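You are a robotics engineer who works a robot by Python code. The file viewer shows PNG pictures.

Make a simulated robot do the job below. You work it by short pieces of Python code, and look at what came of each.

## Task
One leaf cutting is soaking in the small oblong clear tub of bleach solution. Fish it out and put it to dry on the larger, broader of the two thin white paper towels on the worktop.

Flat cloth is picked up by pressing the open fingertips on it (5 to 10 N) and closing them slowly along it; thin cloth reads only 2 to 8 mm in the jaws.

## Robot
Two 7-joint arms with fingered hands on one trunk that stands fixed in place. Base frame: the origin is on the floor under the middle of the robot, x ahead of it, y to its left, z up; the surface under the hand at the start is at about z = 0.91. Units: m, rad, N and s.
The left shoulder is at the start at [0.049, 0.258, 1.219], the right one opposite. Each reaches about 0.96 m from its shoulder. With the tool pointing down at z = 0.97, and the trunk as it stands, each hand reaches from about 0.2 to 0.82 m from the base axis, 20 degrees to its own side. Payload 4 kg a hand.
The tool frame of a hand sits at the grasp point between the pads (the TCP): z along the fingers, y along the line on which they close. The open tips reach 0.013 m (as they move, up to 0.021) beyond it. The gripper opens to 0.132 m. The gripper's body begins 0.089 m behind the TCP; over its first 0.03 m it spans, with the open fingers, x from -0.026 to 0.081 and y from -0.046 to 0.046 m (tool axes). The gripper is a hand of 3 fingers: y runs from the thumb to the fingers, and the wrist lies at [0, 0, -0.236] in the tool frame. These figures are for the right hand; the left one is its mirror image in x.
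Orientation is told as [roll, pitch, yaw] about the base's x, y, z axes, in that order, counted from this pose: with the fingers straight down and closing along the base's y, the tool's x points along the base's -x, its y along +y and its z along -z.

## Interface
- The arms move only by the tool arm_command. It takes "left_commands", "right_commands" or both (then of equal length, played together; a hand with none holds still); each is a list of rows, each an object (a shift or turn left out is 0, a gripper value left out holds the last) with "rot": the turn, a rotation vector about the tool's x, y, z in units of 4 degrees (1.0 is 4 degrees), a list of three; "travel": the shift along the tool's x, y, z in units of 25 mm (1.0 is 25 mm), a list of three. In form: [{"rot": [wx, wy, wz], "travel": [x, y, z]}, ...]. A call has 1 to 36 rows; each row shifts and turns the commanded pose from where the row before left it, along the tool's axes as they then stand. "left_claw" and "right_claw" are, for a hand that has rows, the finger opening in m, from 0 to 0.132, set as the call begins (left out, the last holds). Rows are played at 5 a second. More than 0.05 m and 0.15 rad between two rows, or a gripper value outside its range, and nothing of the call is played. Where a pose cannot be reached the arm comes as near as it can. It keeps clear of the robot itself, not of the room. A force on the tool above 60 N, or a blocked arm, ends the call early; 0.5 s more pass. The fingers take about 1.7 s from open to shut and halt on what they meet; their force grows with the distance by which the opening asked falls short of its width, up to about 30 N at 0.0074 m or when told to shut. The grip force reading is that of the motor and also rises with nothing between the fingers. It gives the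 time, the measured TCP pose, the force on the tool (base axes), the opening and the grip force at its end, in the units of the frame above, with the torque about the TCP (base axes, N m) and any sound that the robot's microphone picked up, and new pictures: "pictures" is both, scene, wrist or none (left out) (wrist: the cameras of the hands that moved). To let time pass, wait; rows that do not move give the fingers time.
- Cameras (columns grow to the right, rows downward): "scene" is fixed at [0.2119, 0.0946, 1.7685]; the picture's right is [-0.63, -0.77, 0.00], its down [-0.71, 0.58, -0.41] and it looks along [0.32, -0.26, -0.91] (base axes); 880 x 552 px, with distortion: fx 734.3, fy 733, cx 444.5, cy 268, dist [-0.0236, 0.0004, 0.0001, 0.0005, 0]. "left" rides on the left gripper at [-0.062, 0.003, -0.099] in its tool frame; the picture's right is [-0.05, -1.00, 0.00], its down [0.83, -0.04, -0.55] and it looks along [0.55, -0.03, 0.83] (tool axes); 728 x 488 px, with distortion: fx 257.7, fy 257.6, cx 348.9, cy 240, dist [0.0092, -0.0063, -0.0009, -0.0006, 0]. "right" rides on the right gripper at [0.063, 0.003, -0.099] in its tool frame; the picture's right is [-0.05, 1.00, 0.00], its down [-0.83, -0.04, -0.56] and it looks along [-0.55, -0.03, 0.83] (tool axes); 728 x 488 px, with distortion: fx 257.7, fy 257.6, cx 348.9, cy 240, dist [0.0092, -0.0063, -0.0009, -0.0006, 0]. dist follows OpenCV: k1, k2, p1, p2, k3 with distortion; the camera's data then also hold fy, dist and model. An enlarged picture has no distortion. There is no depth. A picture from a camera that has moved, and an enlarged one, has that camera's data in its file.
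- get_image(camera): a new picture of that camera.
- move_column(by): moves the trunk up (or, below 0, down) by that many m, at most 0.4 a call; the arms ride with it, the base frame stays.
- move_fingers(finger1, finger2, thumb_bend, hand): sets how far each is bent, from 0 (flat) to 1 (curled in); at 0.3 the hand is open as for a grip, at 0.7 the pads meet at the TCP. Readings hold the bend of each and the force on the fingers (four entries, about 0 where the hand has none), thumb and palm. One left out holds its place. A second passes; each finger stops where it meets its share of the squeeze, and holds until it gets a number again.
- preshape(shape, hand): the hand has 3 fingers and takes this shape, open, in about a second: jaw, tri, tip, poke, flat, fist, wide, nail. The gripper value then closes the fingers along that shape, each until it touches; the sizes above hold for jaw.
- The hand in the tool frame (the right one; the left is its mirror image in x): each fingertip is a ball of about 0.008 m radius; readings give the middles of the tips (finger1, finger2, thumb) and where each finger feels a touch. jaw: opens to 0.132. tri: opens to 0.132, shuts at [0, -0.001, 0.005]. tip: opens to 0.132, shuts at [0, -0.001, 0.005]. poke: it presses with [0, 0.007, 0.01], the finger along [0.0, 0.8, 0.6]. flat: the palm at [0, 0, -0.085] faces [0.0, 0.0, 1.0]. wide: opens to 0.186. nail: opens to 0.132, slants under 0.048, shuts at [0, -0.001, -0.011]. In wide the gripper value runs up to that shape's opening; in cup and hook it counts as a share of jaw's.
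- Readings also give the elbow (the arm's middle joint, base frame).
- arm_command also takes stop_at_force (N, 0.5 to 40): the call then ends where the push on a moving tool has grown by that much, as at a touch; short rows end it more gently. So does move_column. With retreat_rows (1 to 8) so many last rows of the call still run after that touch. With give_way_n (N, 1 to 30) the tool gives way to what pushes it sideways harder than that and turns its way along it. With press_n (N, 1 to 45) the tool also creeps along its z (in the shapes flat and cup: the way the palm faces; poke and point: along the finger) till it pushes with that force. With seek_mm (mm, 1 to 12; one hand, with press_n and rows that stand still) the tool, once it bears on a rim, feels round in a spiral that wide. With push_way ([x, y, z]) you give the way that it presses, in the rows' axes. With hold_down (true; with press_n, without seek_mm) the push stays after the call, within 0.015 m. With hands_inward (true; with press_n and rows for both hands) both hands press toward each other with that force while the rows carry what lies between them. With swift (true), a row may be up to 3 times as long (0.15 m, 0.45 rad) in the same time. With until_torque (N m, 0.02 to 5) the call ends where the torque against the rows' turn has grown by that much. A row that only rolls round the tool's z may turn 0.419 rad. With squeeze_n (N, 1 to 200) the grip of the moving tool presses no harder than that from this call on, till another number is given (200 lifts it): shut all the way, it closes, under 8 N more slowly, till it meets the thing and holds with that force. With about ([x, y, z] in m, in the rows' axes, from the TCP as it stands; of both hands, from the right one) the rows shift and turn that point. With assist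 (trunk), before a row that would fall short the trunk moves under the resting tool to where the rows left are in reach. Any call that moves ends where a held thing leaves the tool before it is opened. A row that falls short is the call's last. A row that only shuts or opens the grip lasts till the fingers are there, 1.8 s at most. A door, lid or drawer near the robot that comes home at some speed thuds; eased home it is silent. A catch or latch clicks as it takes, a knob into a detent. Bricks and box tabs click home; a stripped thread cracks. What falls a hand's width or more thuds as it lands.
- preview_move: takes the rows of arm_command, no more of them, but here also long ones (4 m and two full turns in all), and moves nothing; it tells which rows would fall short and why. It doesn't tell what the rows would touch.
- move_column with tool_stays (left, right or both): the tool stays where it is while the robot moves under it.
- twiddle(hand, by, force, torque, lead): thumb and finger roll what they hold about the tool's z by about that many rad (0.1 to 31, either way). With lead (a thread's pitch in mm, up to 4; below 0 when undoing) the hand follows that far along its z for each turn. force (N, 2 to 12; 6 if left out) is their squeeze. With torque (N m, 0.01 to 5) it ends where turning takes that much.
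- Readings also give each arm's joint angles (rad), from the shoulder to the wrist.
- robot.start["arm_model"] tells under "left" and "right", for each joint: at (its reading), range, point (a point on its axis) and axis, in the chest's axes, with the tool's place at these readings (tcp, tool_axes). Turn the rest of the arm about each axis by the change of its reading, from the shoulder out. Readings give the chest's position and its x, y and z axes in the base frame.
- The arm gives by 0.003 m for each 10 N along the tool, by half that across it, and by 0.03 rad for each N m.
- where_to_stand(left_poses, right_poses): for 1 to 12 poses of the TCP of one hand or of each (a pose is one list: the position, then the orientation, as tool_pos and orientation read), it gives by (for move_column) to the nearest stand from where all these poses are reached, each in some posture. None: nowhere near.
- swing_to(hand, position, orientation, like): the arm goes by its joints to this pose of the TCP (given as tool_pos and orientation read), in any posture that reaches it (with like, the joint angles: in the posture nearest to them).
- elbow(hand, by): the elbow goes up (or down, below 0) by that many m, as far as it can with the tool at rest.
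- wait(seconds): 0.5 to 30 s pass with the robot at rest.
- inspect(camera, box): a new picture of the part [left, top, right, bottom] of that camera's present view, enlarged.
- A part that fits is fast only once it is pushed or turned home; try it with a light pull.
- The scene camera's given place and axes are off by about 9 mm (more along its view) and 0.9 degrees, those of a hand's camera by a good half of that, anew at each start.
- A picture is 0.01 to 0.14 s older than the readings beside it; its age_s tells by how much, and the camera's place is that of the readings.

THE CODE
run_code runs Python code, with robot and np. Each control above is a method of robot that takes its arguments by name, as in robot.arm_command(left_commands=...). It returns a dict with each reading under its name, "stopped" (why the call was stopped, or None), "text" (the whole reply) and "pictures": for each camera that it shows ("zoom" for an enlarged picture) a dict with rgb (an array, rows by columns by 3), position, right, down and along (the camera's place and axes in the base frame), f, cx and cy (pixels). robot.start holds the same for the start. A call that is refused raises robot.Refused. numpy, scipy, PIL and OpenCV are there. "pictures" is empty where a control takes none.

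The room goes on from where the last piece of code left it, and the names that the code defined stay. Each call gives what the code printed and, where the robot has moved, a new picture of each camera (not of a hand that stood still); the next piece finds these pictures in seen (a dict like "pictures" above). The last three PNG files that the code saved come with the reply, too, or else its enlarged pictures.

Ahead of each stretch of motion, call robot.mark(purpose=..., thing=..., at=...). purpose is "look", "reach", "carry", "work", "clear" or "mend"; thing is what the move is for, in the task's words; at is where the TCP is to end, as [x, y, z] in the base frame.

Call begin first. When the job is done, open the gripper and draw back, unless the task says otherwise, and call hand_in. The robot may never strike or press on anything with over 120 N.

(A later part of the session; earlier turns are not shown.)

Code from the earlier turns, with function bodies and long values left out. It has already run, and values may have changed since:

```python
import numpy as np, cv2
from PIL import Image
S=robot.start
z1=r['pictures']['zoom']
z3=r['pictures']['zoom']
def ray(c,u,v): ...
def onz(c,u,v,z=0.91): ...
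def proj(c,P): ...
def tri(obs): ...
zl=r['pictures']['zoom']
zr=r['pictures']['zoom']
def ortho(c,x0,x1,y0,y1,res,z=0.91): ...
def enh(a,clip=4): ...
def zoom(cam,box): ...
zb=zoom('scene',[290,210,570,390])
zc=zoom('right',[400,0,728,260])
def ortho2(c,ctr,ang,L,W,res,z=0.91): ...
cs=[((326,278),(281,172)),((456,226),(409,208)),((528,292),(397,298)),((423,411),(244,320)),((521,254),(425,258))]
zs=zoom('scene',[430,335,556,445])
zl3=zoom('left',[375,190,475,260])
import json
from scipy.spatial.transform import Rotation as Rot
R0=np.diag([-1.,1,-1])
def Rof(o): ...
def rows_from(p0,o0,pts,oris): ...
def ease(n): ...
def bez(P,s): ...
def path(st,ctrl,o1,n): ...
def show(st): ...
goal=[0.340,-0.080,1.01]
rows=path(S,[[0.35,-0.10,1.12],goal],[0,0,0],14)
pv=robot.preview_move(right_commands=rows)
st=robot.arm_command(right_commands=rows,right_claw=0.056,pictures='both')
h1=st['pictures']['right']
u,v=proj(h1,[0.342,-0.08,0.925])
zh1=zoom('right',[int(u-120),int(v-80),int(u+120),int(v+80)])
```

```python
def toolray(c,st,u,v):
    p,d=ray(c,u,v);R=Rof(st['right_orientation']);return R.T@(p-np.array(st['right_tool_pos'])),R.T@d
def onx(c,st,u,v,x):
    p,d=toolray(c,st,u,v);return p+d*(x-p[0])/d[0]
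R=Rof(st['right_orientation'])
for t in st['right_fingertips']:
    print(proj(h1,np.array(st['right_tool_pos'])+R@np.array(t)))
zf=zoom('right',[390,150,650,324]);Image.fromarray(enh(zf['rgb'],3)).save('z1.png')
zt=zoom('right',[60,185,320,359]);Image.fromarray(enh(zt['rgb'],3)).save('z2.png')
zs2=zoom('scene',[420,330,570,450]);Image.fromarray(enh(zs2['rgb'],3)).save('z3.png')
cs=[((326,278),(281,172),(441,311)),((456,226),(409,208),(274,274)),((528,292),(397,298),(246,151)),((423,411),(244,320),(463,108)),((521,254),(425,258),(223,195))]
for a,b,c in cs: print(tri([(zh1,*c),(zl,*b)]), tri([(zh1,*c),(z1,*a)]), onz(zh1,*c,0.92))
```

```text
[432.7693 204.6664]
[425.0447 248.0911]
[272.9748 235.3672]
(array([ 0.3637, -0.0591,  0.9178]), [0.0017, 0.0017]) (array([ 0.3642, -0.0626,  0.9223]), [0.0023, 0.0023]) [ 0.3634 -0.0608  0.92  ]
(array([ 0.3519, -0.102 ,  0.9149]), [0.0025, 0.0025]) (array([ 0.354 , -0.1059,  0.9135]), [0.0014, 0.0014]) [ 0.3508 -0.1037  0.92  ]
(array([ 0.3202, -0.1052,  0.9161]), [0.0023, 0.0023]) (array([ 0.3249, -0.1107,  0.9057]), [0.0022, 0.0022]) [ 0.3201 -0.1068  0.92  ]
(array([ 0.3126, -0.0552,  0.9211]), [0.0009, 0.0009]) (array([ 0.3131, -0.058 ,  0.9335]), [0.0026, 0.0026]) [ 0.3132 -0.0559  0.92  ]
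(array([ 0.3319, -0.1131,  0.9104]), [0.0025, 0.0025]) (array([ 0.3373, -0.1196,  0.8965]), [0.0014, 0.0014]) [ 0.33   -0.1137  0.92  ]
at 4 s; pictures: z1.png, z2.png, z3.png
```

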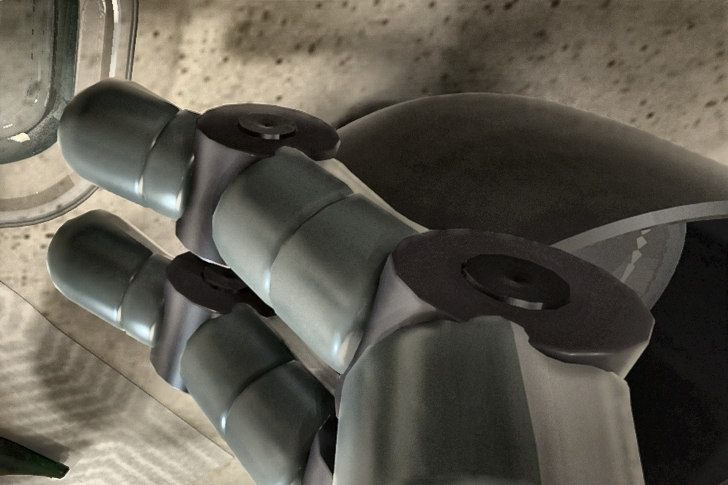

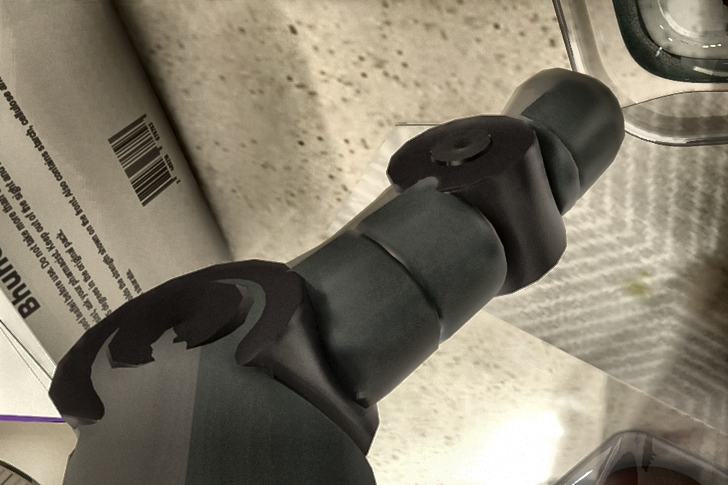

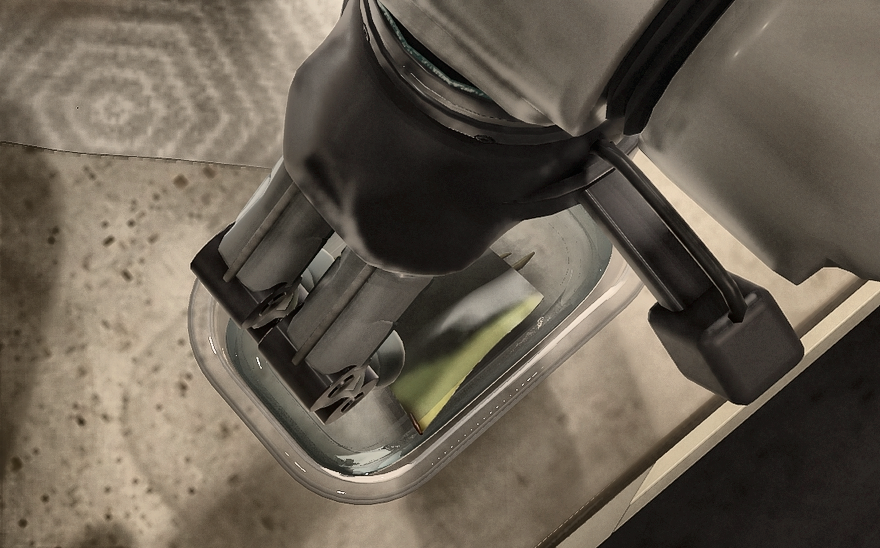

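```python
zh2=zoom('right',[230,50,470,210]); zh3=zoom('right',[260,215,460,350])
zlA=zoom('left',[340,90,540,260])
zlf=zoom('left',[130,170,260,290]); zlt=zoom('left',[450,200,560,290])
Image.fromarray(np.hstack([enh(zlf['rgb'],2),enh(zlt['rgb'],2)])).save('z1.png')
L=st
RL=Rof(st['left_orientation'])
for t in st['left_fingertips']:
    P=np.array(st['left_tool_pos'])+RL@np.array(t);print(proj(zlf,P),proj(zlt,P))
ims=[ortho(c,0.27,0.58,-0.27,0.07,0.0005) for c in (zb,zlA,zh3,zc)]
Image.fromarray(np.vstack([np.hstack([enh(i,3) for i in ims[:2]]),np.hstack([enh(i,3) for i in ims[2:]])])).save('z2.png')
Image.fromarray(enh(zh2['rgb'],2)).save('z3.png')
```

```text
[303.2437  96.5721] [-1384.3216   -32.7886]
[366.7565 282.751 ] [-1299.7454   215.1347]
[1624.1522  254.923 ] [374.6536 178.0779]
at 4 s; pictures: z1.png, z2.png, z3.png
```

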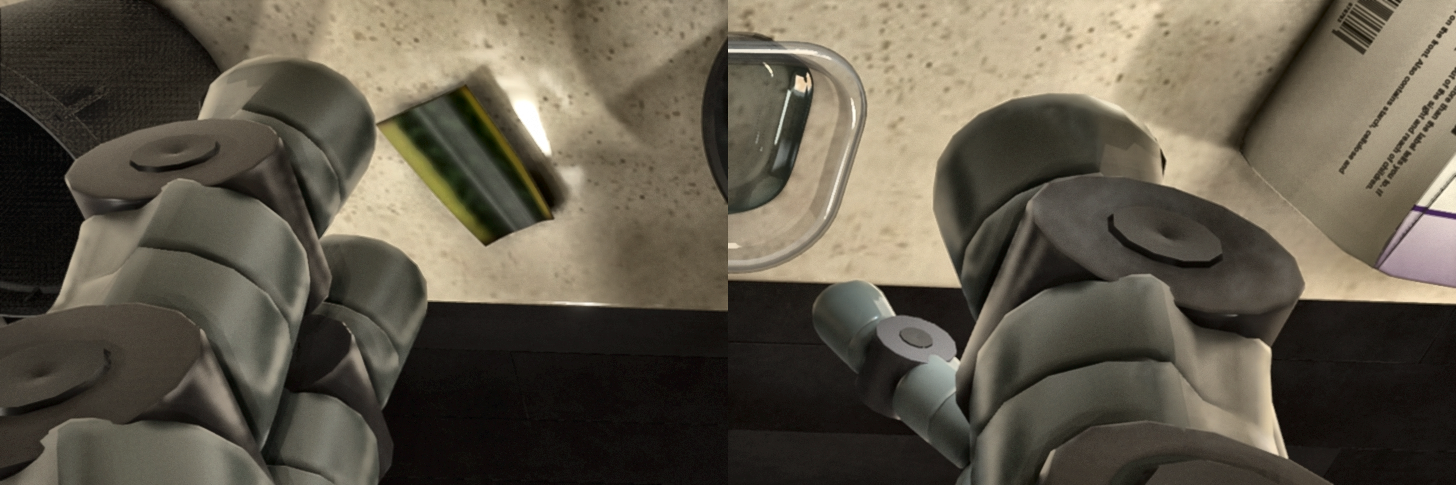

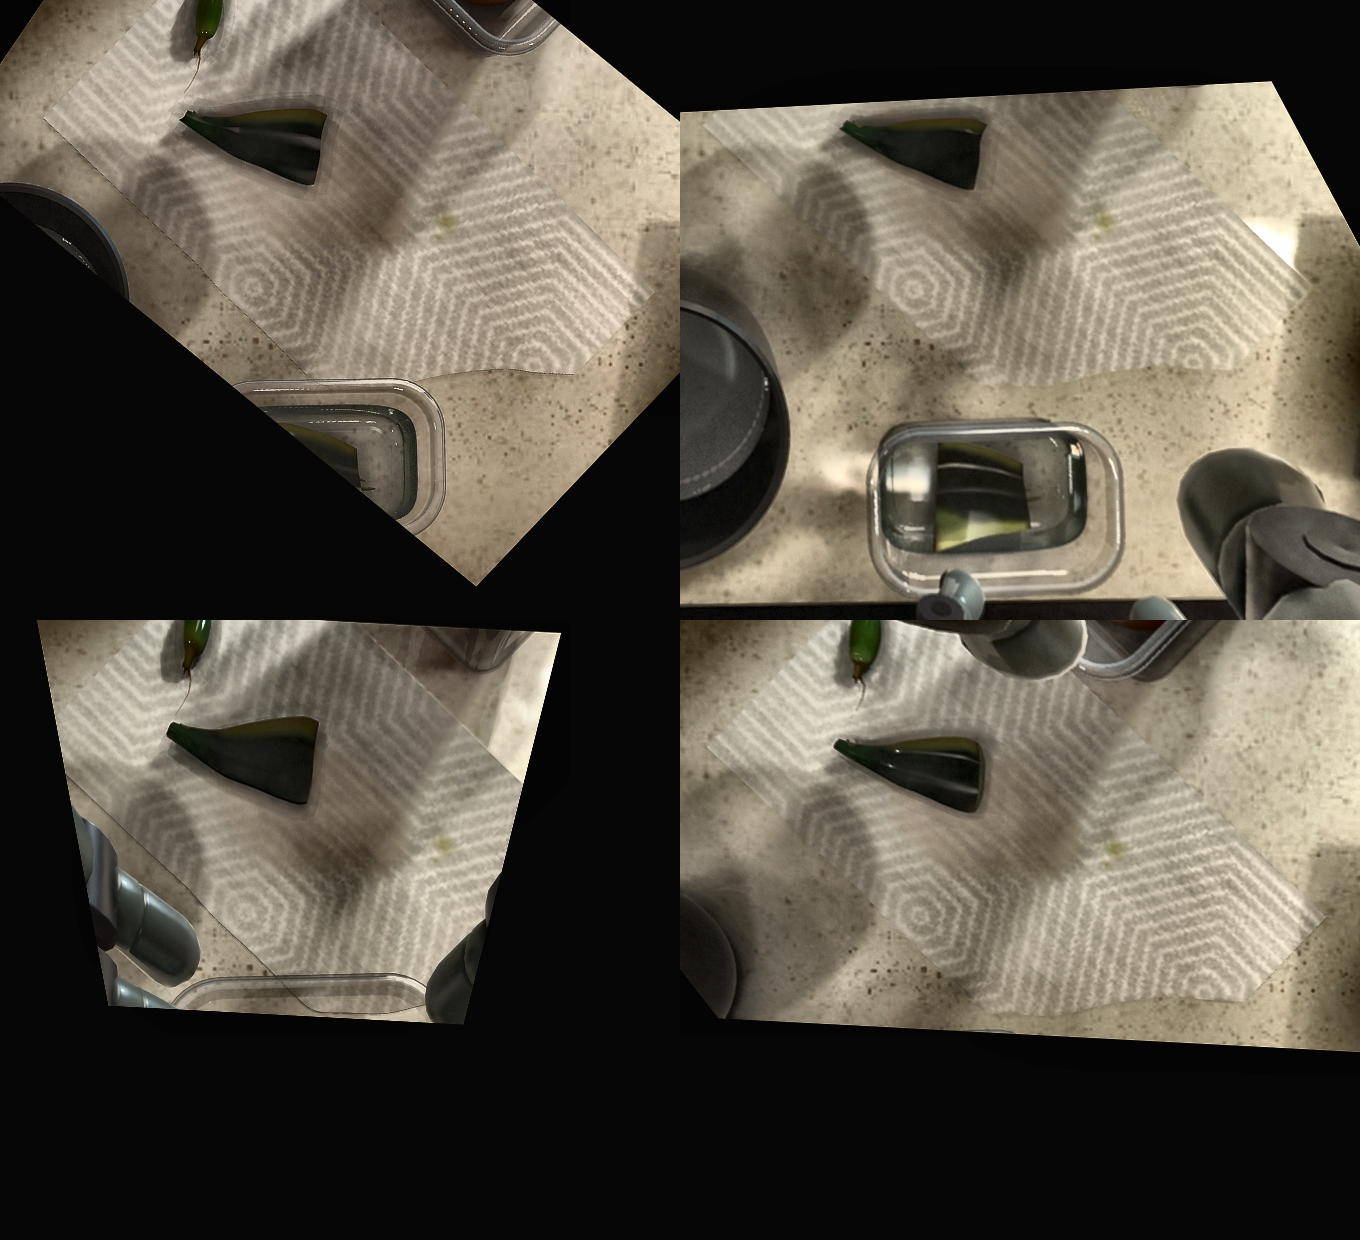

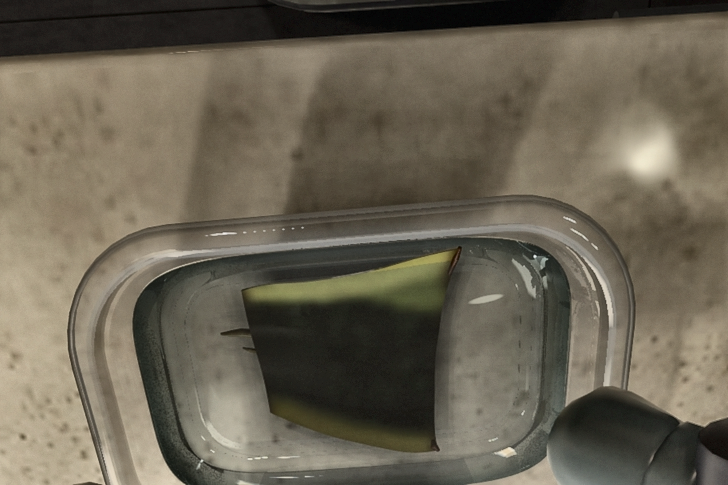

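```python
from scipy.optimize import least_squares
def o2px(c,col,row): return proj(c,[0.58-row*0.0005,0.07-col*0.0005,0.91])
idx={'s':0,'l':1,'r':2}
def corr(c,k,x):
    d=x[6*idx[k]:6*idx[k]+6]
    M=np.stack([c['right'],c['down'],c['along']],1)
    M2=M@Rot.from_rotvec(d[3:]).as_matrix()
    e=dict(c);e['position']=c['position']+M@d[:3];e['right'],e['down'],e['along']=M2.T
    return e
plane=[]
def add(l): plane.append([(c,k,o2px(c,*p)) for c,k,p in l])
add([(zb,'s',(256,287)),(zlA,'l',(234,289)),(zh3,'r',(247,293)),(zc,'r',(240,294))])
add([(zb,'s',(446,222)),(zlA,'l',(424,221)),(zh3,'r',(444,226)),(zc,'r',(435,228))])
add([(zb,'s',(534,361)),(zlA,'l',(512,362)),(zc,'r',(526,370))])
add([(zb,'s',(260,350)),(zlA,'l',(238,351)),(zh3,'r',(249,351)),(zc,'r',(243,355))])
add([(zb,'s',(43,119)),(zlA,'l',(22,124)),(zc,'r',(26,127))])
add([(zb,'s',(655,294)),(zlA,'l',(630,291)),(zc,'r',(646,298))])
for a,b in [((335,455),(626,119)),((140,267),(615,346)),((589,92),(146,285)),((500,296),(352,162))]:
    plane.append([(z3,'s',np.array(a,float)),(zr,'r',np.array(b,float))])
free=[[(z1,'s',np.array(a,float)),(zl,'l',np.array(b,float)),(zh1,'r',np.array(c,float))] for a,b,c in cs]
tipsR=[np.array(st['right_tool_pos'])+R@np.array(t) for t in st['right_fingertips']]
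known=[(zf,'r',np.array([108,130.]),tipsR[0],0.0006),(zf,'r',np.array([92,256.]),tipsR[1],0.0006),(zt,'r',np.array([572,118.]),tipsR[2],0.0006),
       (zlt,'l',np.array([852-728,318.]),tipsR[2],0.001)]
tipsL=[np.array(st['left_tool_pos'])+RL@np.array(t) for t in st['left_fingertips']]
known+=[(zlf,'l',np.array([292,135.]),tipsL[0],0.0012),(zlf,'l',np.array([360,300.]),tipsL[1],0.0012),(zlt,'l',np.array([1050-728,205.]),tipsL[2],0.0012)]
def rerr(c,uv,P):
    return (proj(c,P)-uv)*((P-c['position'])@c['along'])/c['f']
def res(x):
    out=[]
    for k,(a,b) in {'s':(0.006,0.009),'l':(0.003,0.005),'r':(0.003,0.005)}.items():
        d=x[6*idx[k]:6*idx[k]+6];out+=list(d[:3]/a)+list(d[3:]/b)
    out.append((x[18]-0.91)/0.004);j=19
    for f in plane:
        P=np.array([x[j],x[j+1],x[18]]);j+=2
        for c,k,uv in f: out+=list(rerr(corr(c,k,x),uv,P)/0.0008)
    for f in free:
        P=x[j:j+3];j+=3
        for c,k,uv in f: out+=list(rerr(corr(c,k,x),uv,P)/0.0008)
    for c,k,uv,P,sg in known: out+=list(rerr(corr(c,k,x),uv,P)/sg)
    return np.array(out)
x0=[0]*18+[0.91]
for f in plane: x0+=list(onz(f[0][0],*f[0][2])[:2])
for f in free: x0+=list(onz(f[0][0],*f[0][2],0.92))
sol=least_squares(res,np.array(x0,float),x_scale=0.003);X=sol.x
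print(X[:18].reshape(3,6),X[18],np.sqrt(np.mean(sol.fun**2)),np.abs(sol.fun).max())
print(X[-15:].reshape(5,3))
# finger profile
cf=corr(zf,'r',X);ct=corr(zt,'r',X)
for xx in (0.021,0.023):
    print('finger',xx,[onx(cf,st,*p,xx) for p in [(268,125),(197,122),(340,143),(515,280),(386,258),(655,320)]])
for xx in (0.009,0.011):
    print('thumb',xx,[onx(ct,st,*p,xx) for p in [(461,146),(387,172),(535,135),(180,325),(50,390)]])
ims=[]
for z in (0.945,0.955):
    ims.append(np.hstack([ortho(corr(c,k,X),0.285,0.395,-0.15,-0.01,0.0003,z) for c,k in ((z1,'s'),(zl,'l'),(zh1,'r'))]))
Image.fromarray(enh(np.vstack(ims),2)).save('z1.png')
```

```text
[[-0.0041  0.0013 -0.0048 -0.001  -0.0014 -0.0055]
 [ 0.0019 -0.0021 -0.003  -0.0022  0.0023  0.0081]
 [ 0.0028  0.0031  0.0046  0.0011 -0.0011 -0.003 ]] 0.9103708145370211 0.7184041067954039 2.6620237730084093
[[ 0.3664 -0.0593  0.9223]
 [ 0.3547 -0.1012  0.9199]
 [ 0.3243 -0.1039  0.9226]
 [ 0.3167 -0.0552  0.9272]
 [ 0.3356 -0.1117  0.9165]]
finger 0.021 [array([ 0.021 ,  0.0491, -0.016 ]), array([ 0.021 ,  0.0413, -0.0142]), array([ 0.021 ,  0.0547, -0.0216]), array([ 0.021 ,  0.0554, -0.0481]), array([ 0.021 ,  0.0471, -0.0443]), array([ 0.021 ,  0.0618, -0.0537])]
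finger 0.023 [array([ 0.023 ,  0.0468, -0.0203]), array([ 0.023 ,  0.0394, -0.0186]), array([ 0.023 ,  0.0521, -0.0256]), array([ 0.023 ,  0.0527, -0.0507]), array([ 0.023 ,  0.0449, -0.047 ]), array([ 0.023 ,  0.0588, -0.0559])]
thumb 0.009 [array([ 0.009 , -0.0435, -0.0166]), array([ 0.009 , -0.0508, -0.0221]), array([ 0.009 , -0.0342, -0.0146]), array([ 0.009 , -0.0588, -0.0475]), array([ 0.009 , -0.0652, -0.0549])]
thumb 0.011 [array([ 0.011 , -0.0415, -0.0198]), array([ 0.011 , -0.0485, -0.0251]), array([ 0.011 , -0.0326, -0.0179]), array([ 0.011 , -0.0562, -0.0495]), array([ 0.011 , -0.0623, -0.0566])]
at 4 s; pictures: z1.png
```

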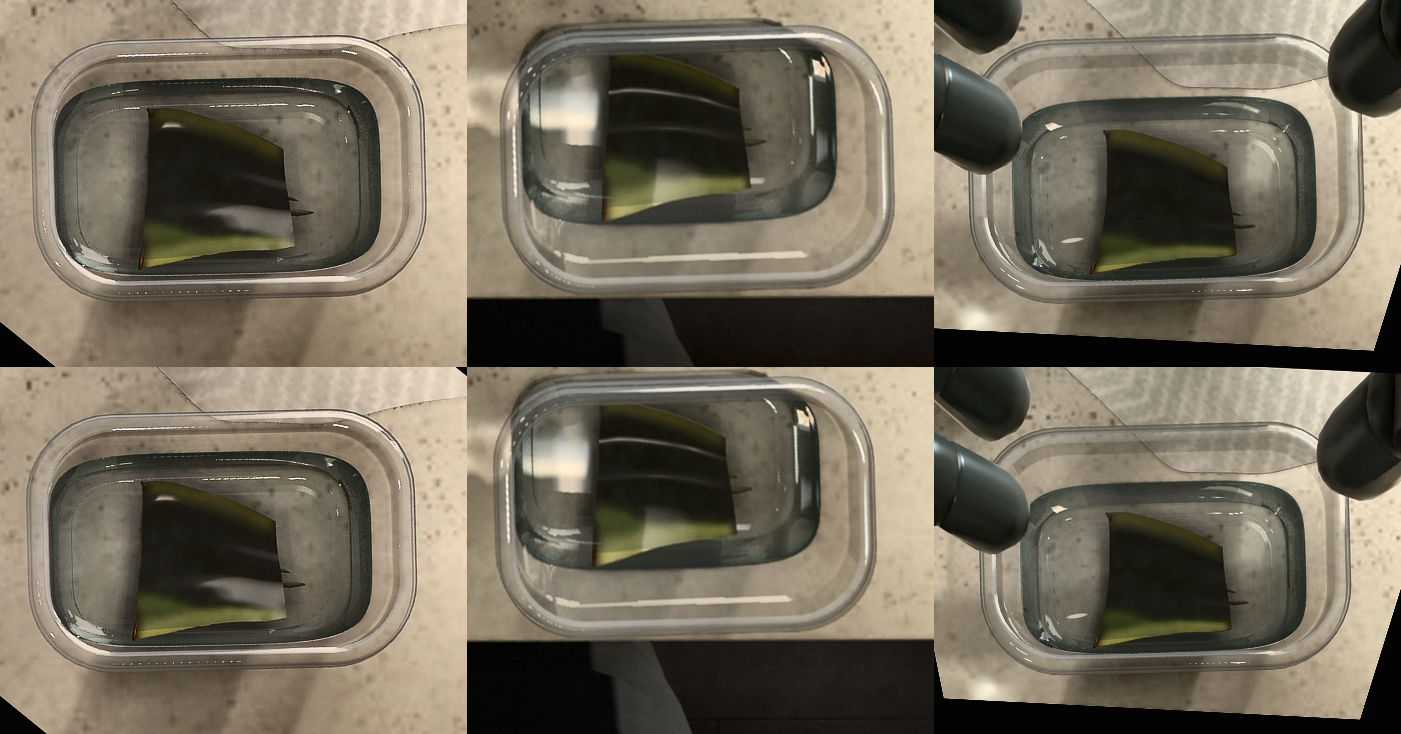

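```python
c=corr(zh1,'r',X)
for p in [(463,108),(452,140),(444,180),(439,230),(437,270),(441,311),(246,151),(256,190),(266,235),(274,274)]:
    print(p,onz(c,*p,0.919))
goal=[0.343,-0.0803,0.946]
rows=path(st,[[0.343,-0.0803,0.985],goal],[0.017,0,0],9)
print(robot.preview_move(right_commands=rows)['text'])
rows2=path(st,[[0.343,-0.0803,0.985],[0.343,-0.0803,0.922]],[0.017,0,0],9)
print(robot.preview_move(right_commands=rows2)['text'])
```

```text
(463, 108) [ 0.318  -0.0539  0.919 ]
(452, 140) [ 0.3249 -0.0563  0.919 ]
(444, 180) [ 0.3339 -0.0581  0.919 ]
(439, 230) [ 0.3461 -0.0593  0.919 ]
(437, 270) [ 0.3565 -0.0598  0.919 ]
(441, 311) [ 0.3678 -0.0587  0.919 ]
(246, 151) [ 0.3249 -0.1044  0.919 ]
(256, 190) [ 0.334  -0.1032  0.919 ]
(266, 235) [ 0.3452 -0.1022  0.919 ]
(274, 274) [ 0.3554 -0.1013  0.919 ]
every row is in reach
right fingertips at the last pose, as now bent (base frame): [[0.332, -0.045, 0.941], [0.356, -0.045, 0.941], [0.344, -0.118, 0.941]]
every row is in reach
right fingertips at the last pose, as now bent (base frame): [[0.332, -0.045, 0.917], [0.356, -0.045, 0.917], [0.344, -0.118, 0.917]]
at 4 s; pictures: scene
```

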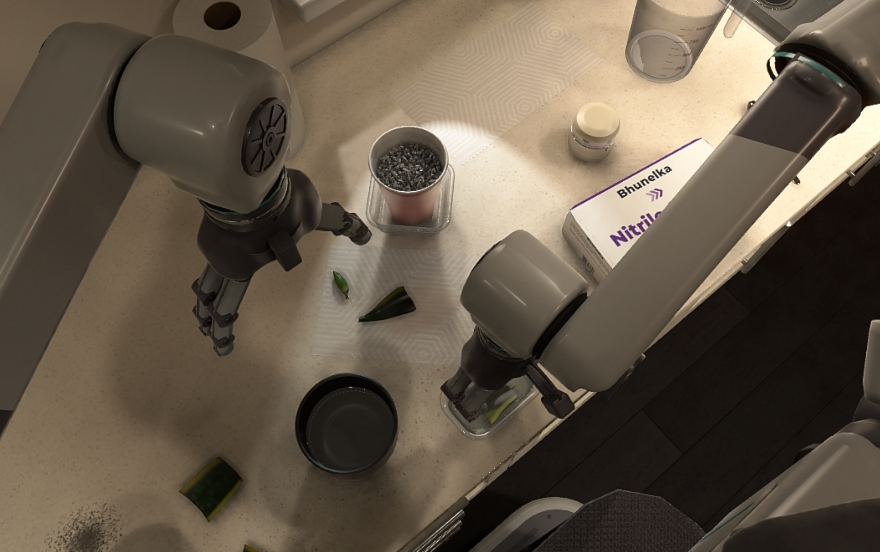

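```python
ori=[0.017,0,-0.035]
cmd={'right_tool_pos':[0.340,-0.080,1.011],'right_orientation':[0.001,0.001,0]}
goal=[0.3428,-0.0803,0.946]
rows=path(cmd,[[0.3428,-0.0803,0.985],goal],ori,9)
st=robot.arm_command(right_commands=rows,right_claw=0.051,pictures='both')
show(st)
h2=st['pictures']['right']
zh4=zoom('right',[210,100,490,287]);Image.fromarray(enh(zh4['rgb'],2)).save('z1.png')
zl4=zoom('left',[365,180,485,260]);Image.fromarray(enh(zl4['rgb'],2)).save('z2.png')
```

```text
stopped None
t 5.2
right_tool_pos [0.3419, -0.0793, 0.9884]
right_orientation [0.006, 0.0, -0.017]
right_force [0.3, 0.1, -0.4]
right_wrist_torque [-0.03, -0.03, -0.02]
right_finger_gap 0.0501
right_finger_force 0.0
right_bend [0.55, 0.55, 0.55]
right_finger forces [0.0, 0.0, 0.0, 0.1, 0.0, 0.0]
right_fingertips [[0.0119, 0.033, 0.0056], [-0.0121, 0.0325, 0.0063], [0.0, -0.0339, 0.0034]]
right_joint angles [-0.759, 2.56, 1.045, 2.517, 1.852, -1.063, 0.157]
right_elbow [0.2857, -0.4232, 1.3984]
chest position [0.0137, 0.0006, 1.2221]
at 5 s; pictures: scene, right, z1.png, z2.png
```

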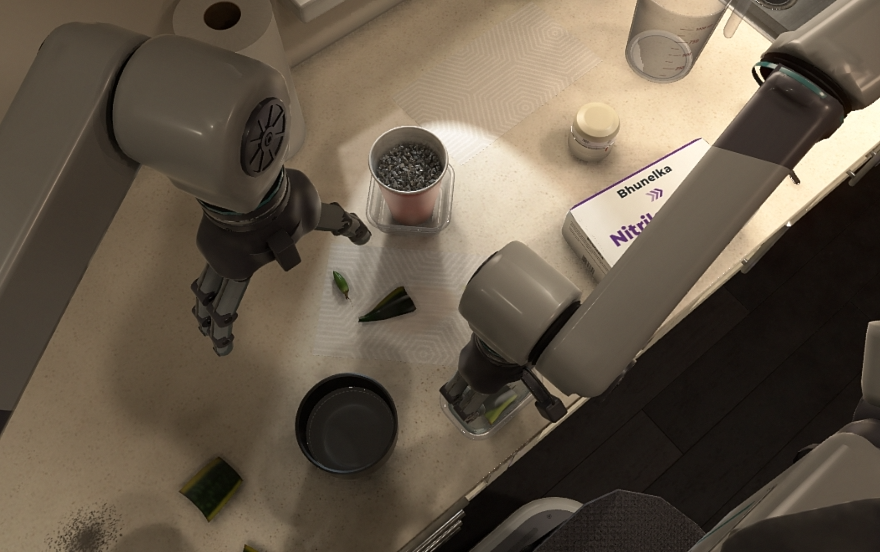

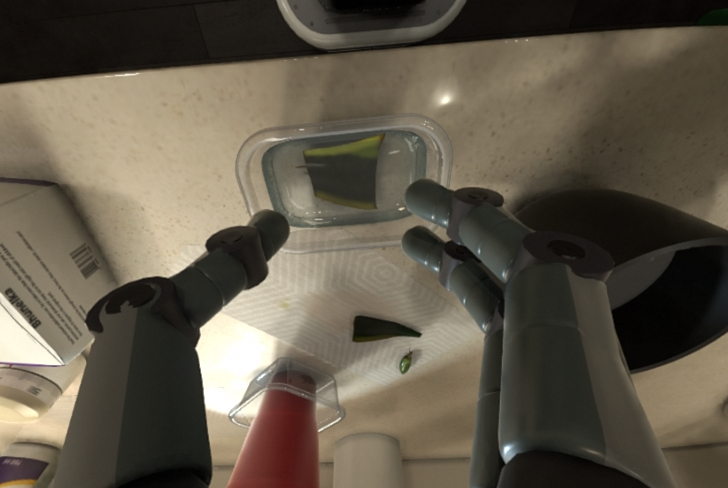

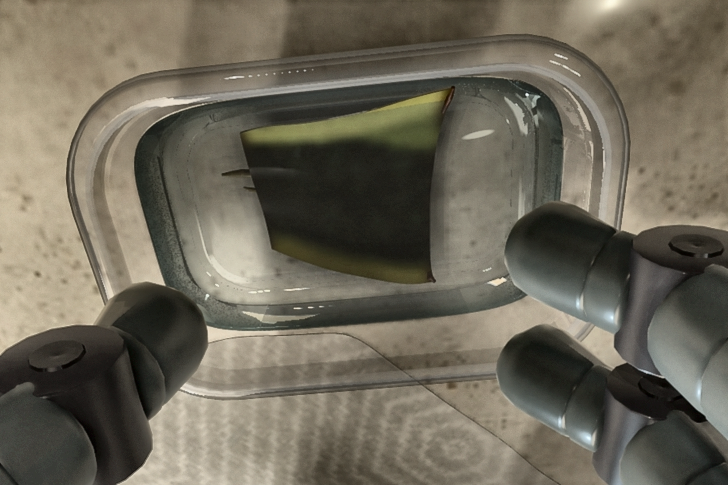

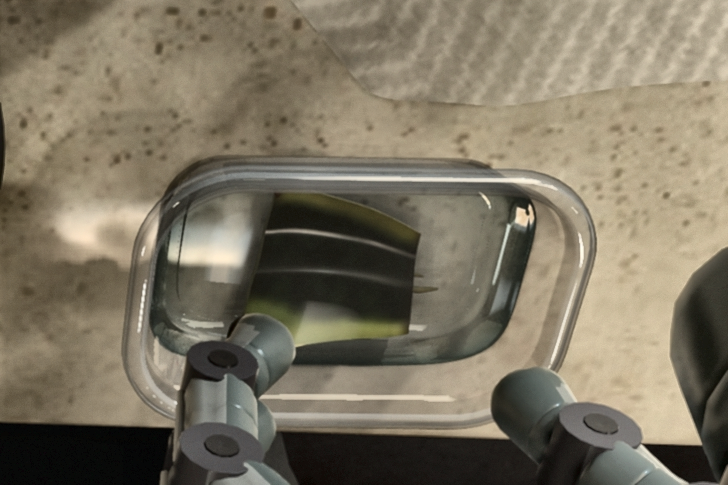

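```python
print(st['text'])
print(np.round([r['travel'] for r in rows],3))
```

```text
t: 5.2
left_tool_pos: [0.4885, 0.0476, 1.1871]
left_orientation: [0.001, 0.001, -0.001]
left_force: [-1.1, -0.1, 0.8]
left_wrist_torque: [0.0, 0.02, 0.04]
left_finger_gap: 0.132
left_finger_force: 0.1
left_shape: jaw
left_bend: [0.3, 0.3, 0.3]
left_finger forces: [0.0, 0.0, 0.0, 0.0, 0.1, 0.0]
left_fingertips: [[-0.0119, 0.0743, 0.0045], [0.0123, 0.0742, 0.0046], [-0.0001, -0.075, 0.004]]
left_joint angles: [2.096, 0.469, -1.581, 1.51, -1.216, 1.763, -0.499]
left_elbow: [0.3405, 0.3846, 1.3446]
right_tool_pos: [0.3419, -0.0793, 0.9884]
right_orientation: [0.006, 0.0, -0.017]
right_force: [0.3, 0.1, -0.4]
right_wrist_torque: [-0.03, -0.03, -0.02]
right_finger_gap: 0.0501
right_finger_force: 0.0
right_shape: jaw
right_bend: [0.55, 0.55, 0.55]
right_finger forces: [0.0, 0.0, 0.0, 0.1, 0.0, 0.0]
right_fingertips: [[0.0119, 0.033, 0.0056], [-0.0121, 0.0325, 0.0063], [0.0, -0.0339, 0.0034]]
right_joint angles: [-0.759, 2.56, 1.045, 2.517, 1.852, -1.063, 0.157]
right_elbow: [0.2857, -0.4232, 1.3984]
right hand out of reach, approached as far as the arm can: row 5 (row 5: joint 2, 4 at its end (1 is at the shoulder); short by 0.012 m and 0.0 rad)
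right joints allow a turn about the tool's z of: [2.793, -3.142]
trunk travel left (down, up): [-0.25, 0.212]
chest position: [0.0137, 0.0006, 1.2221]
chest axes: [[0.9927, 0.0, -0.1205], [0.0, 1.0, 0.0], [0.1205, 0.0, 0.9927]]
[[-0.007 -0.001  0.063]
 [-0.018 -0.002  0.187]
 [-0.025 -0.003  0.302]
 [-0.025 -0.004  0.396]
 [-0.02  -0.005  0.451]
 [-0.012 -0.006  0.453]
 [-0.006 -0.006  0.39 ]
 [-0.001 -0.004  0.264]
 [-0.    -0.002  0.094]]
at 5 s; pictures: none, as the robot has not moved
```

```python
am=S['arm_model']['right']
at=np.array(am['at']);rng=np.array(am['range']);PT=np.array(am['point']);AX=np.array(am['axis'])
def fk(q,cp,ca):
    Rm=np.eye(3);t=np.zeros(3);el=None
    for i in range(7):
        if i==3: el=Rm@PT[3]+t
        Ri=Rot.from_rotvec(AX[i]/np.linalg.norm(AX[i])*(q[i]-at[i])).as_matrix()
        t=t+Rm@(PT[i]-Ri@PT[i]);Rm=Rm@Ri
    C=np.array(ca).T
    return np.array(cp)+C@(Rm@np.array(am['tcp'])+t), C@Rm@np.array(am['tool_axes']).T, np.array(cp)+C@el
q0=np.array(st['right_joint angles']);cp=np.array(st['chest position']);ca=st['chest axes']
print(fk(q0,cp,ca))
def ik(P,o,q0,cp,ez=None):
    def f(q):
        p,Rm,el=fk(q,cp,ca)
        e=list((p-P)*1000)+list(Rot.from_matrix(Rof(o).T@Rm).as_rotvec()*300)+list((q-q0)*0.3)
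        if ez is not None: e.append((el[2]-ez)*100)
        return e
    s=least_squares(f,q0);return s.x,fk(s.x,cp,ca)[2]
for dz in (0,0.06,0.1,0.15):
  for ez in (None,1.33,1.27):
    print('dz',dz,'ez',ez)
    for P in ([0.3428,-0.0803,0.988],[0.3428,-0.0803,0.924],[0.46,-0.15,0.925]):
        q,el=ik(np.array(P),ori,q0,cp+[0,0,dz],None if ez is None else ez+dz);print('   ',q.round(2),el.round(3))
print(robot.where_to_stand(right_poses=[[0.3428,-0.0803,0.988]+ori,[0.3428,-0.0803,0.922]+ori,[0.46,-0.15,0.925]+ori])['text'])
rows2=path(st,[[0.3428,-0.0803,0.922]],ori,9)
print(robot.preview_move(right_commands=rows2)['text'])
```

```text
(array([ 0.3387, -0.0783,  0.9898]), array([[-0.9998,  0.0183,  0.0028],
       [ 0.0184,  0.9998,  0.0049],
       [-0.0027,  0.0049, -0.9999]]), array([ 0.2886, -0.42  ,  1.3978]))
dz 0 ez None
    [-0.76  2.55  1.03  2.51  1.84 -1.05  0.16] [ 0.288 -0.425  1.395]
    [-0.88  2.61  0.9   2.5   1.6  -0.96  0.26] [ 0.316 -0.407  1.368]
    [-0.9   2.47  0.84  2.23  1.72 -1.02 -0.18] [ 0.299 -0.45   1.347]
dz 0 ez 1.33
    [-1.    2.44  1.22  2.52  1.73 -1.25  0.2 ] [ 0.305 -0.452  1.33 ]
    [-1.01  2.53  0.99  2.5   1.55 -1.08  0.26] [ 0.321 -0.429  1.33 ]
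    [-0.96  2.43  0.9   2.23  1.68 -1.08 -0.17] [ 0.299 -0.46   1.33 ]
dz 0 ez 1.27
    [-1.24  2.39  1.42  2.52  1.65 -1.42  0.21] [ 0.314 -0.465  1.27 ]
    [-1.22  2.44  1.17  2.5   1.47 -1.26  0.25] [ 0.323 -0.453  1.27 ]
    [-1.2   2.32  1.14  2.23  1.57 -1.26 -0.16] [ 0.297 -0.485  1.27 ]
dz 0.06 ez None
    [-0.87  2.61  0.91  2.5   1.62 -0.96  0.25] [ 0.314 -0.408  1.43 ]
    [-1.04  2.65  0.81  2.45  1.37 -0.92  0.35] [ 0.341 -0.397  1.384]
    [-1.01  2.52  0.76  2.19  1.58 -0.92 -0.12] [ 0.32  -0.436  1.383]
dz 0.06 ez 1.33
    [-1.01  2.53  1.01  2.51  1.56 -1.09  0.25] [ 0.32  -0.431  1.39 ]
    [-1.02  2.66  0.79  2.45  1.38 -0.9   0.35] [ 0.341 -0.393  1.39 ]
    [-0.99  2.54  0.74  2.19  1.6  -0.89 -0.12] [ 0.32 -0.43  1.39]
dz 0.06 ez 1.27
    [-1.23  2.44  1.18  2.5   1.48 -1.27  0.25] [ 0.322 -0.454  1.33 ]
    [-1.22  2.53  0.95  2.45  1.31 -1.1   0.31] [ 0.338 -0.429  1.33 ]
    [-1.19  2.4   0.96  2.19  1.48 -1.09 -0.12] [ 0.312 -0.467  1.33 ]
dz 0.1 ez None
    [-0.97  2.64  0.84  2.48  1.46 -0.93  0.31] [ 0.332 -0.4    1.443]
    [-1.15  2.66  0.77  2.4   1.24 -0.92  0.39] [ 0.353 -0.393  1.389]
    [-1.09  2.56  0.72  2.15  1.49 -0.86 -0.08] [ 0.333 -0.426  1.402]
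dz 0.1 ez 1.33
    [-1.01  2.6   0.87  2.48  1.44 -0.98  0.31] [ 0.333 -0.409  1.43 ]
    [-1.03  2.78  0.67  2.4   1.27 -0.77  0.44] [ 0.355 -0.358  1.43 ]
    [-1.    2.65  0.63  2.15  1.56 -0.75 -0.07] [ 0.337 -0.401  1.43 ]
dz 0.1 ez 1.27
    [-1.22  2.49  1.04  2.48  1.37 -1.17  0.28] [ 0.332 -0.44   1.37 ]
    [-1.22  2.62  0.82  2.4   1.22 -0.98  0.36] [ 0.351 -0.406  1.37 ]
    [-1.2   2.47  0.84  2.15  1.43 -0.97 -0.09] [ 0.326 -0.448  1.37 ]
dz 0.15 ez None
    [-1.11  2.66  0.78  2.42  1.28 -0.92  0.37] [ 0.35  -0.394  1.452]
    [-1.3   2.68  0.74  2.31  1.1  -0.91  0.42] [ 0.363 -0.388  1.395]
    [-1.2   2.6   0.69  2.08  1.39 -0.8  -0.03] [ 0.347 -0.414  1.421]
dz 0.15 ez 1.33
    [-1.03  2.74  0.71  2.42  1.31 -0.82  0.41] [ 0.35  -0.372  1.48 ]
    [-1.04  2.98  0.5   2.31  1.12 -0.56  0.63] [ 0.369 -0.296  1.48 ]
    [-1.02  2.84  0.47  2.08  1.53 -0.53  0.01] [ 0.359 -0.345  1.48 ]
dz 0.15 ez 1.27
    [-1.22  2.59  0.87  2.42  1.25 -1.03  0.34] [ 0.346 -0.415  1.42 ]
    [-1.22  2.75  0.66  2.31  1.11 -0.82  0.47] [ 0.368 -0.366  1.42 ]
    [-1.2   2.6   0.69  2.08  1.39 -0.8  -0.03] [ 0.346 -0.415  1.42 ]
by: 0.0
every row is in reach
right fingertips at the last pose, as now bent (base frame): [[0.333, -0.047, 0.916], [0.357, -0.048, 0.916], [0.343, -0.115, 0.917]]
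at 5 s; pictures: scene
```

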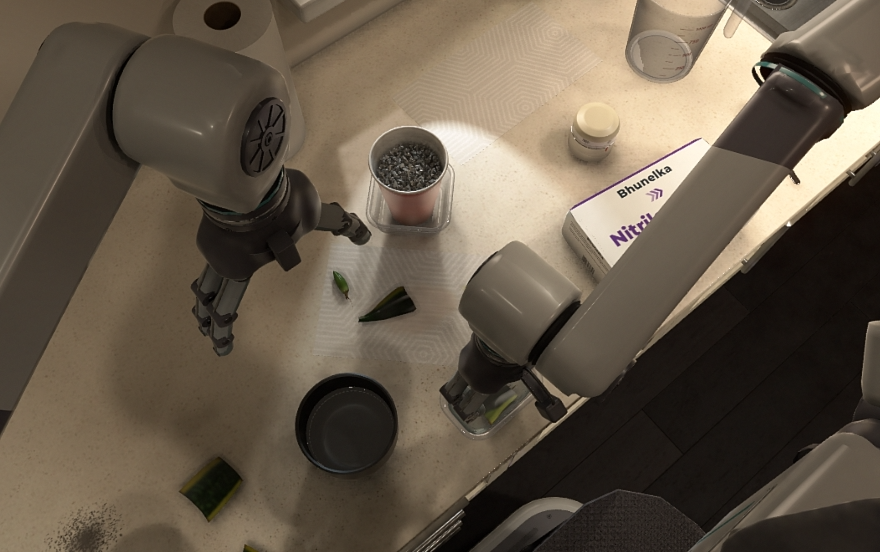

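```python
for pit in (0.05,0.08,0.11):
  for ez in (None,1.36,1.33):
    print('pitch',pit,'ez',ez)
    for P in ([0.3428,-0.0803,0.988],[0.3428,-0.0803,0.955],[0.3428,-0.0803,0.924]):
        q,el=ik(np.array(P),[0.017,pit,-0.035],q0,cp,ez);print('   ',q.round(2),el.round(3))
```

```text
pitch 0.05 ez None
    [-0.78  2.54  1.05  2.48  1.91 -1.07  0.1 ] [ 0.291 -0.426  1.39 ]
    [-0.83  2.57  0.98  2.48  1.79 -1.01  0.15] [ 0.304 -0.417  1.379]
    [-0.89  2.61  0.91  2.47  1.69 -0.97  0.19] [ 0.317 -0.408  1.365]
pitch 0.05 ez 1.36
    [-0.89  2.49  1.13  2.48  1.85 -1.16  0.13] [ 0.299 -0.44   1.36 ]
    [-0.9   2.54  1.03  2.48  1.76 -1.07  0.16] [ 0.308 -0.427  1.36 ]
    [-0.91  2.59  0.93  2.47  1.68 -0.98  0.19] [ 0.318 -0.411  1.36 ]
pitch 0.05 ez 1.33
    [-1.01  2.45  1.23  2.48  1.8  -1.25  0.15] [ 0.306 -0.451  1.33 ]
    [-1.01  2.49  1.11  2.48  1.71 -1.16  0.17] [ 0.313 -0.441  1.33 ]
    [-1.01  2.53  1.01  2.47  1.63 -1.08  0.2 ] [ 0.322 -0.428  1.33 ]
pitch 0.08 ez None
    [-0.8   2.54  1.06  2.46  1.94 -1.09  0.07] [ 0.293 -0.426  1.386]
    [-0.85  2.57  0.99  2.46  1.84 -1.02  0.11] [ 0.305 -0.418  1.375]
    [-0.9   2.6   0.93  2.45  1.73 -0.97  0.15] [ 0.318 -0.409  1.363]
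pitch 0.08 ez 1.36
    [-0.89  2.49  1.13  2.46  1.89 -1.16  0.1 ] [ 0.3   -0.439  1.36 ]
    [-0.9   2.54  1.03  2.46  1.8  -1.07  0.12] [ 0.309 -0.426  1.36 ]
    [-0.91  2.6   0.93  2.45  1.73 -0.98  0.15] [ 0.318 -0.411  1.36 ]
pitch 0.08 ez 1.33
    [-1.01  2.45  1.23  2.46  1.83 -1.25  0.12] [ 0.306 -0.45   1.33 ]
    [-1.01  2.49  1.12  2.46  1.75 -1.16  0.14] [ 0.314 -0.44   1.33 ]
    [-1.01  2.54  1.01  2.45  1.67 -1.08  0.17] [ 0.322 -0.428  1.33 ]
pitch 0.11 ez None
    [-0.81  2.54  1.07  2.44  1.97 -1.1   0.04] [ 0.295 -0.427  1.383]
    [-0.86  2.57  1.    2.44  1.87 -1.04  0.08] [ 0.307 -0.418  1.372]
    [-0.91  2.6   0.94  2.43  1.78 -0.98  0.11] [ 0.319 -0.41   1.36 ]
pitch 0.11 ez 1.36
    [-0.9   2.5   1.14  2.44  1.93 -1.17  0.07] [ 0.301 -0.438  1.36 ]
    [-0.9   2.54  1.03  2.44  1.85 -1.07  0.09] [ 0.309 -0.425  1.36 ]
    [-0.91  2.6   0.94  2.43  1.78 -0.98  0.11] [ 0.319 -0.409  1.36 ]
pitch 0.11 ez 1.33
    [-1.01  2.45  1.23  2.44  1.87 -1.25  0.1 ] [ 0.307 -0.449  1.33 ]
    [-1.01  2.49  1.12  2.44  1.79 -1.16  0.11] [ 0.314 -0.439  1.33 ]
    [-1.01  2.54  1.02  2.43  1.72 -1.08  0.13] [ 0.323 -0.427  1.33 ]
at 5 s; pictures: none, as the robot has not moved
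```

```python
robot.mark(purpose='reach',thing='leaf cutting in the tub of bleach solution',at=[0.343,-0.080,0.925])
st=robot.elbow(hand='right',by=-0.06)
show(st)
print([l for l in st['text'].split('\n') if not l.startswith(('left_','right_'))])
```

```text
stopped None
t 5.7
right_tool_pos [0.3415, -0.0795, 0.9886]
right_orientation [0.006, 0.0, -0.017]
right_force [0.1, 0.8, -0.3]
right_wrist_torque [0.05, 0.01, 0.04]
right_finger_gap 0.0501
right_finger_force 0.0
right_bend [0.55, 0.55, 0.55]
right_finger forces [0.0, 0.0, 0.0, 0.1, 0.1, 0.1]
right_fingertips [[0.0119, 0.033, 0.0056], [-0.0121, 0.0325, 0.0063], [0.0, -0.0339, 0.0034]]
right_joint angles [-0.773, 2.552, 1.058, 2.519, 1.843, -1.077, 0.161]
right_elbow [0.2875, -0.4243, 1.3938]
chest position [0.0134, 0.0003, 1.2221]
['t: 5.7', 'right hand out of reach, approached as far as the arm can: row 1', 'trunk travel left (down, up): [-0.25, 0.212]', 'chest position: [0.0134, 0.0003, 1.2221]', 'chest axes: [[0.9927, 0.0, -0.1203], [0.0, 1.0, 0.0002], [0.1203, -0.0002, 0.9927]]']
at 6 s; pictures: scene
```

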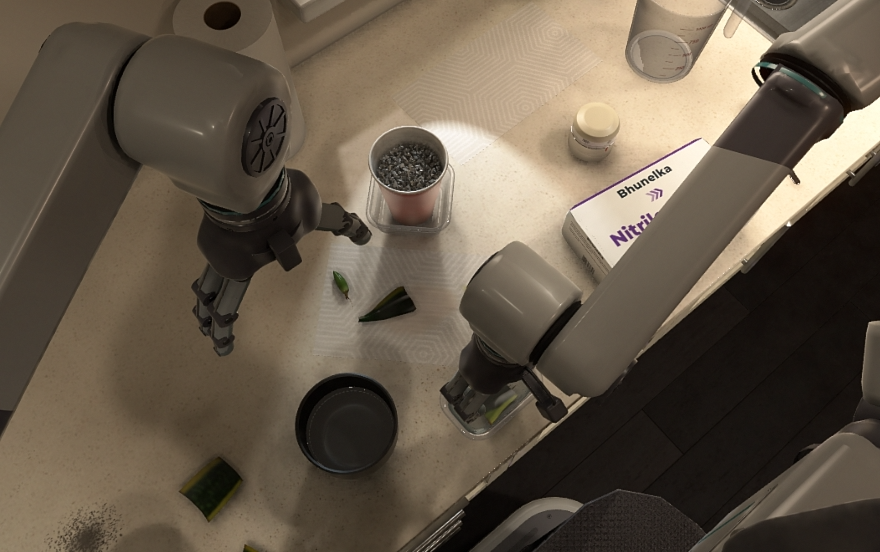

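```python
def extra(st): print([l for l in st['text'].split('\n') if not l.startswith(('left_','right_','t:','chest','trunk'))])
ori=[0.033,0.085,-0.035]
goal=[0.3428,-0.0803,0.978]
rows=path(st,[goal],ori,5)
st=robot.arm_command(right_commands=rows)
show(st);extra(st)
```

```text
stopped None
t 7.2
right_tool_pos [0.344, -0.0806, 0.9779]
right_orientation [0.034, 0.08, -0.032]
right_force [0.3, 0.2, -0.1]
right_wrist_torque [0.02, 0.01, -0.01]
right_finger_gap 0.0501
right_finger_force 0.0
right_bend [0.55, 0.55, 0.55]
right_finger forces [0.1, 0.1, 0.0, 0.0, 0.0, 0.0]
right_fingertips [[0.0119, 0.033, 0.0056], [-0.0121, 0.0325, 0.0063], [0.0, -0.0339, 0.0034]]
right_joint angles [-0.89, 2.498, 1.098, 2.473, 1.859, -1.121, 0.106]
right_elbow [0.2994, -0.4412, 1.3639]
chest position [0.0136, -0.0003, 1.2229]
["right joints allow a turn about the tool's z of: [2.793, -3.142]"]
at 7 s; pictures: scene, right
```

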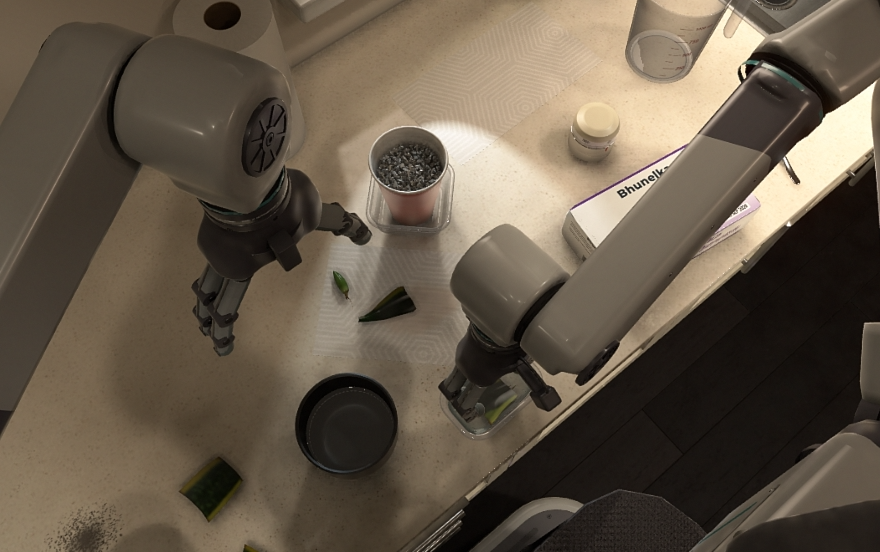

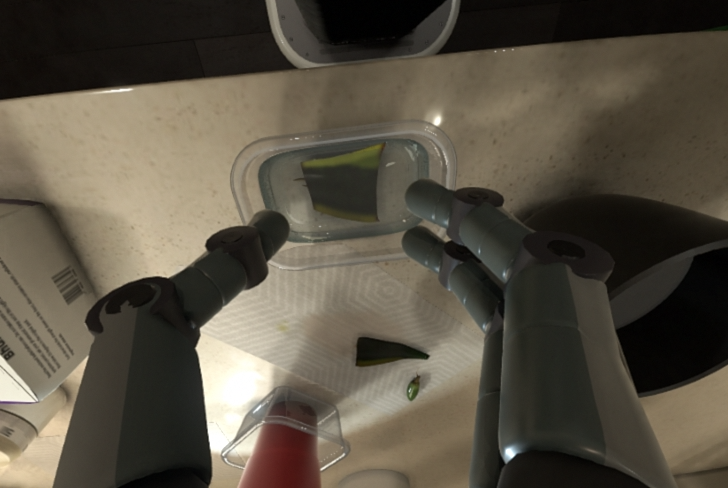

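```python
ori=[0.034,0.08,-0.032]
rows=path(st,[[0.343,-0.0802,0.941]],ori,8)
st=robot.arm_command(right_commands=rows,stop_at_force=3,pictures='both')
show(st);extra(st)
def tipsW(st): return np.array([np.array(st['right_tool_pos'])+Rof(st['right_orientation'])@np.array(t) for t in st['right_fingertips']])
print(tipsW(st))
zh5=zoom('right',[190,110,510,324]);Image.fromarray(enh(zh5['rgb'],2)).save('z1.png')
zl5=zoom('left',[365,180,485,260]);Image.fromarray(enh(zl5['rgb'],2)).save('z2.png')
```

```text
stopped None
t 9.5
right_tool_pos [0.3422, -0.0807, 0.9403]
right_orientation [0.034, 0.08, -0.032]
right_force [0.3, -0.5, 0.7]
right_wrist_torque [0.0, -0.04, 0.01]
right_finger_gap 0.0501
right_finger_force 0.1
right_bend [0.55, 0.55, 0.55]
right_finger forces [0.0, 0.5, 0.0, 0.1, 0.0, 0.1]
right_fingertips [[0.0119, 0.033, 0.0056], [-0.0121, 0.0325, 0.0063], [0.0, -0.0339, 0.0034]]
right_joint angles [-0.948, 2.529, 1.026, 2.471, 1.738, -1.065, 0.15]
right_elbow [0.3131, -0.4306, 1.3469]
chest position [0.0138, -0.0003, 1.2214]
["right joints allow a turn about the tool's z of: [2.793, -3.142]"]
[[ 0.331  -0.0472  0.9368]
 [ 0.3549 -0.0484  0.9342]
 [ 0.3408 -0.1144  0.9358]]
at 10 s; pictures: scene, right, z1.png, z2.png
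```

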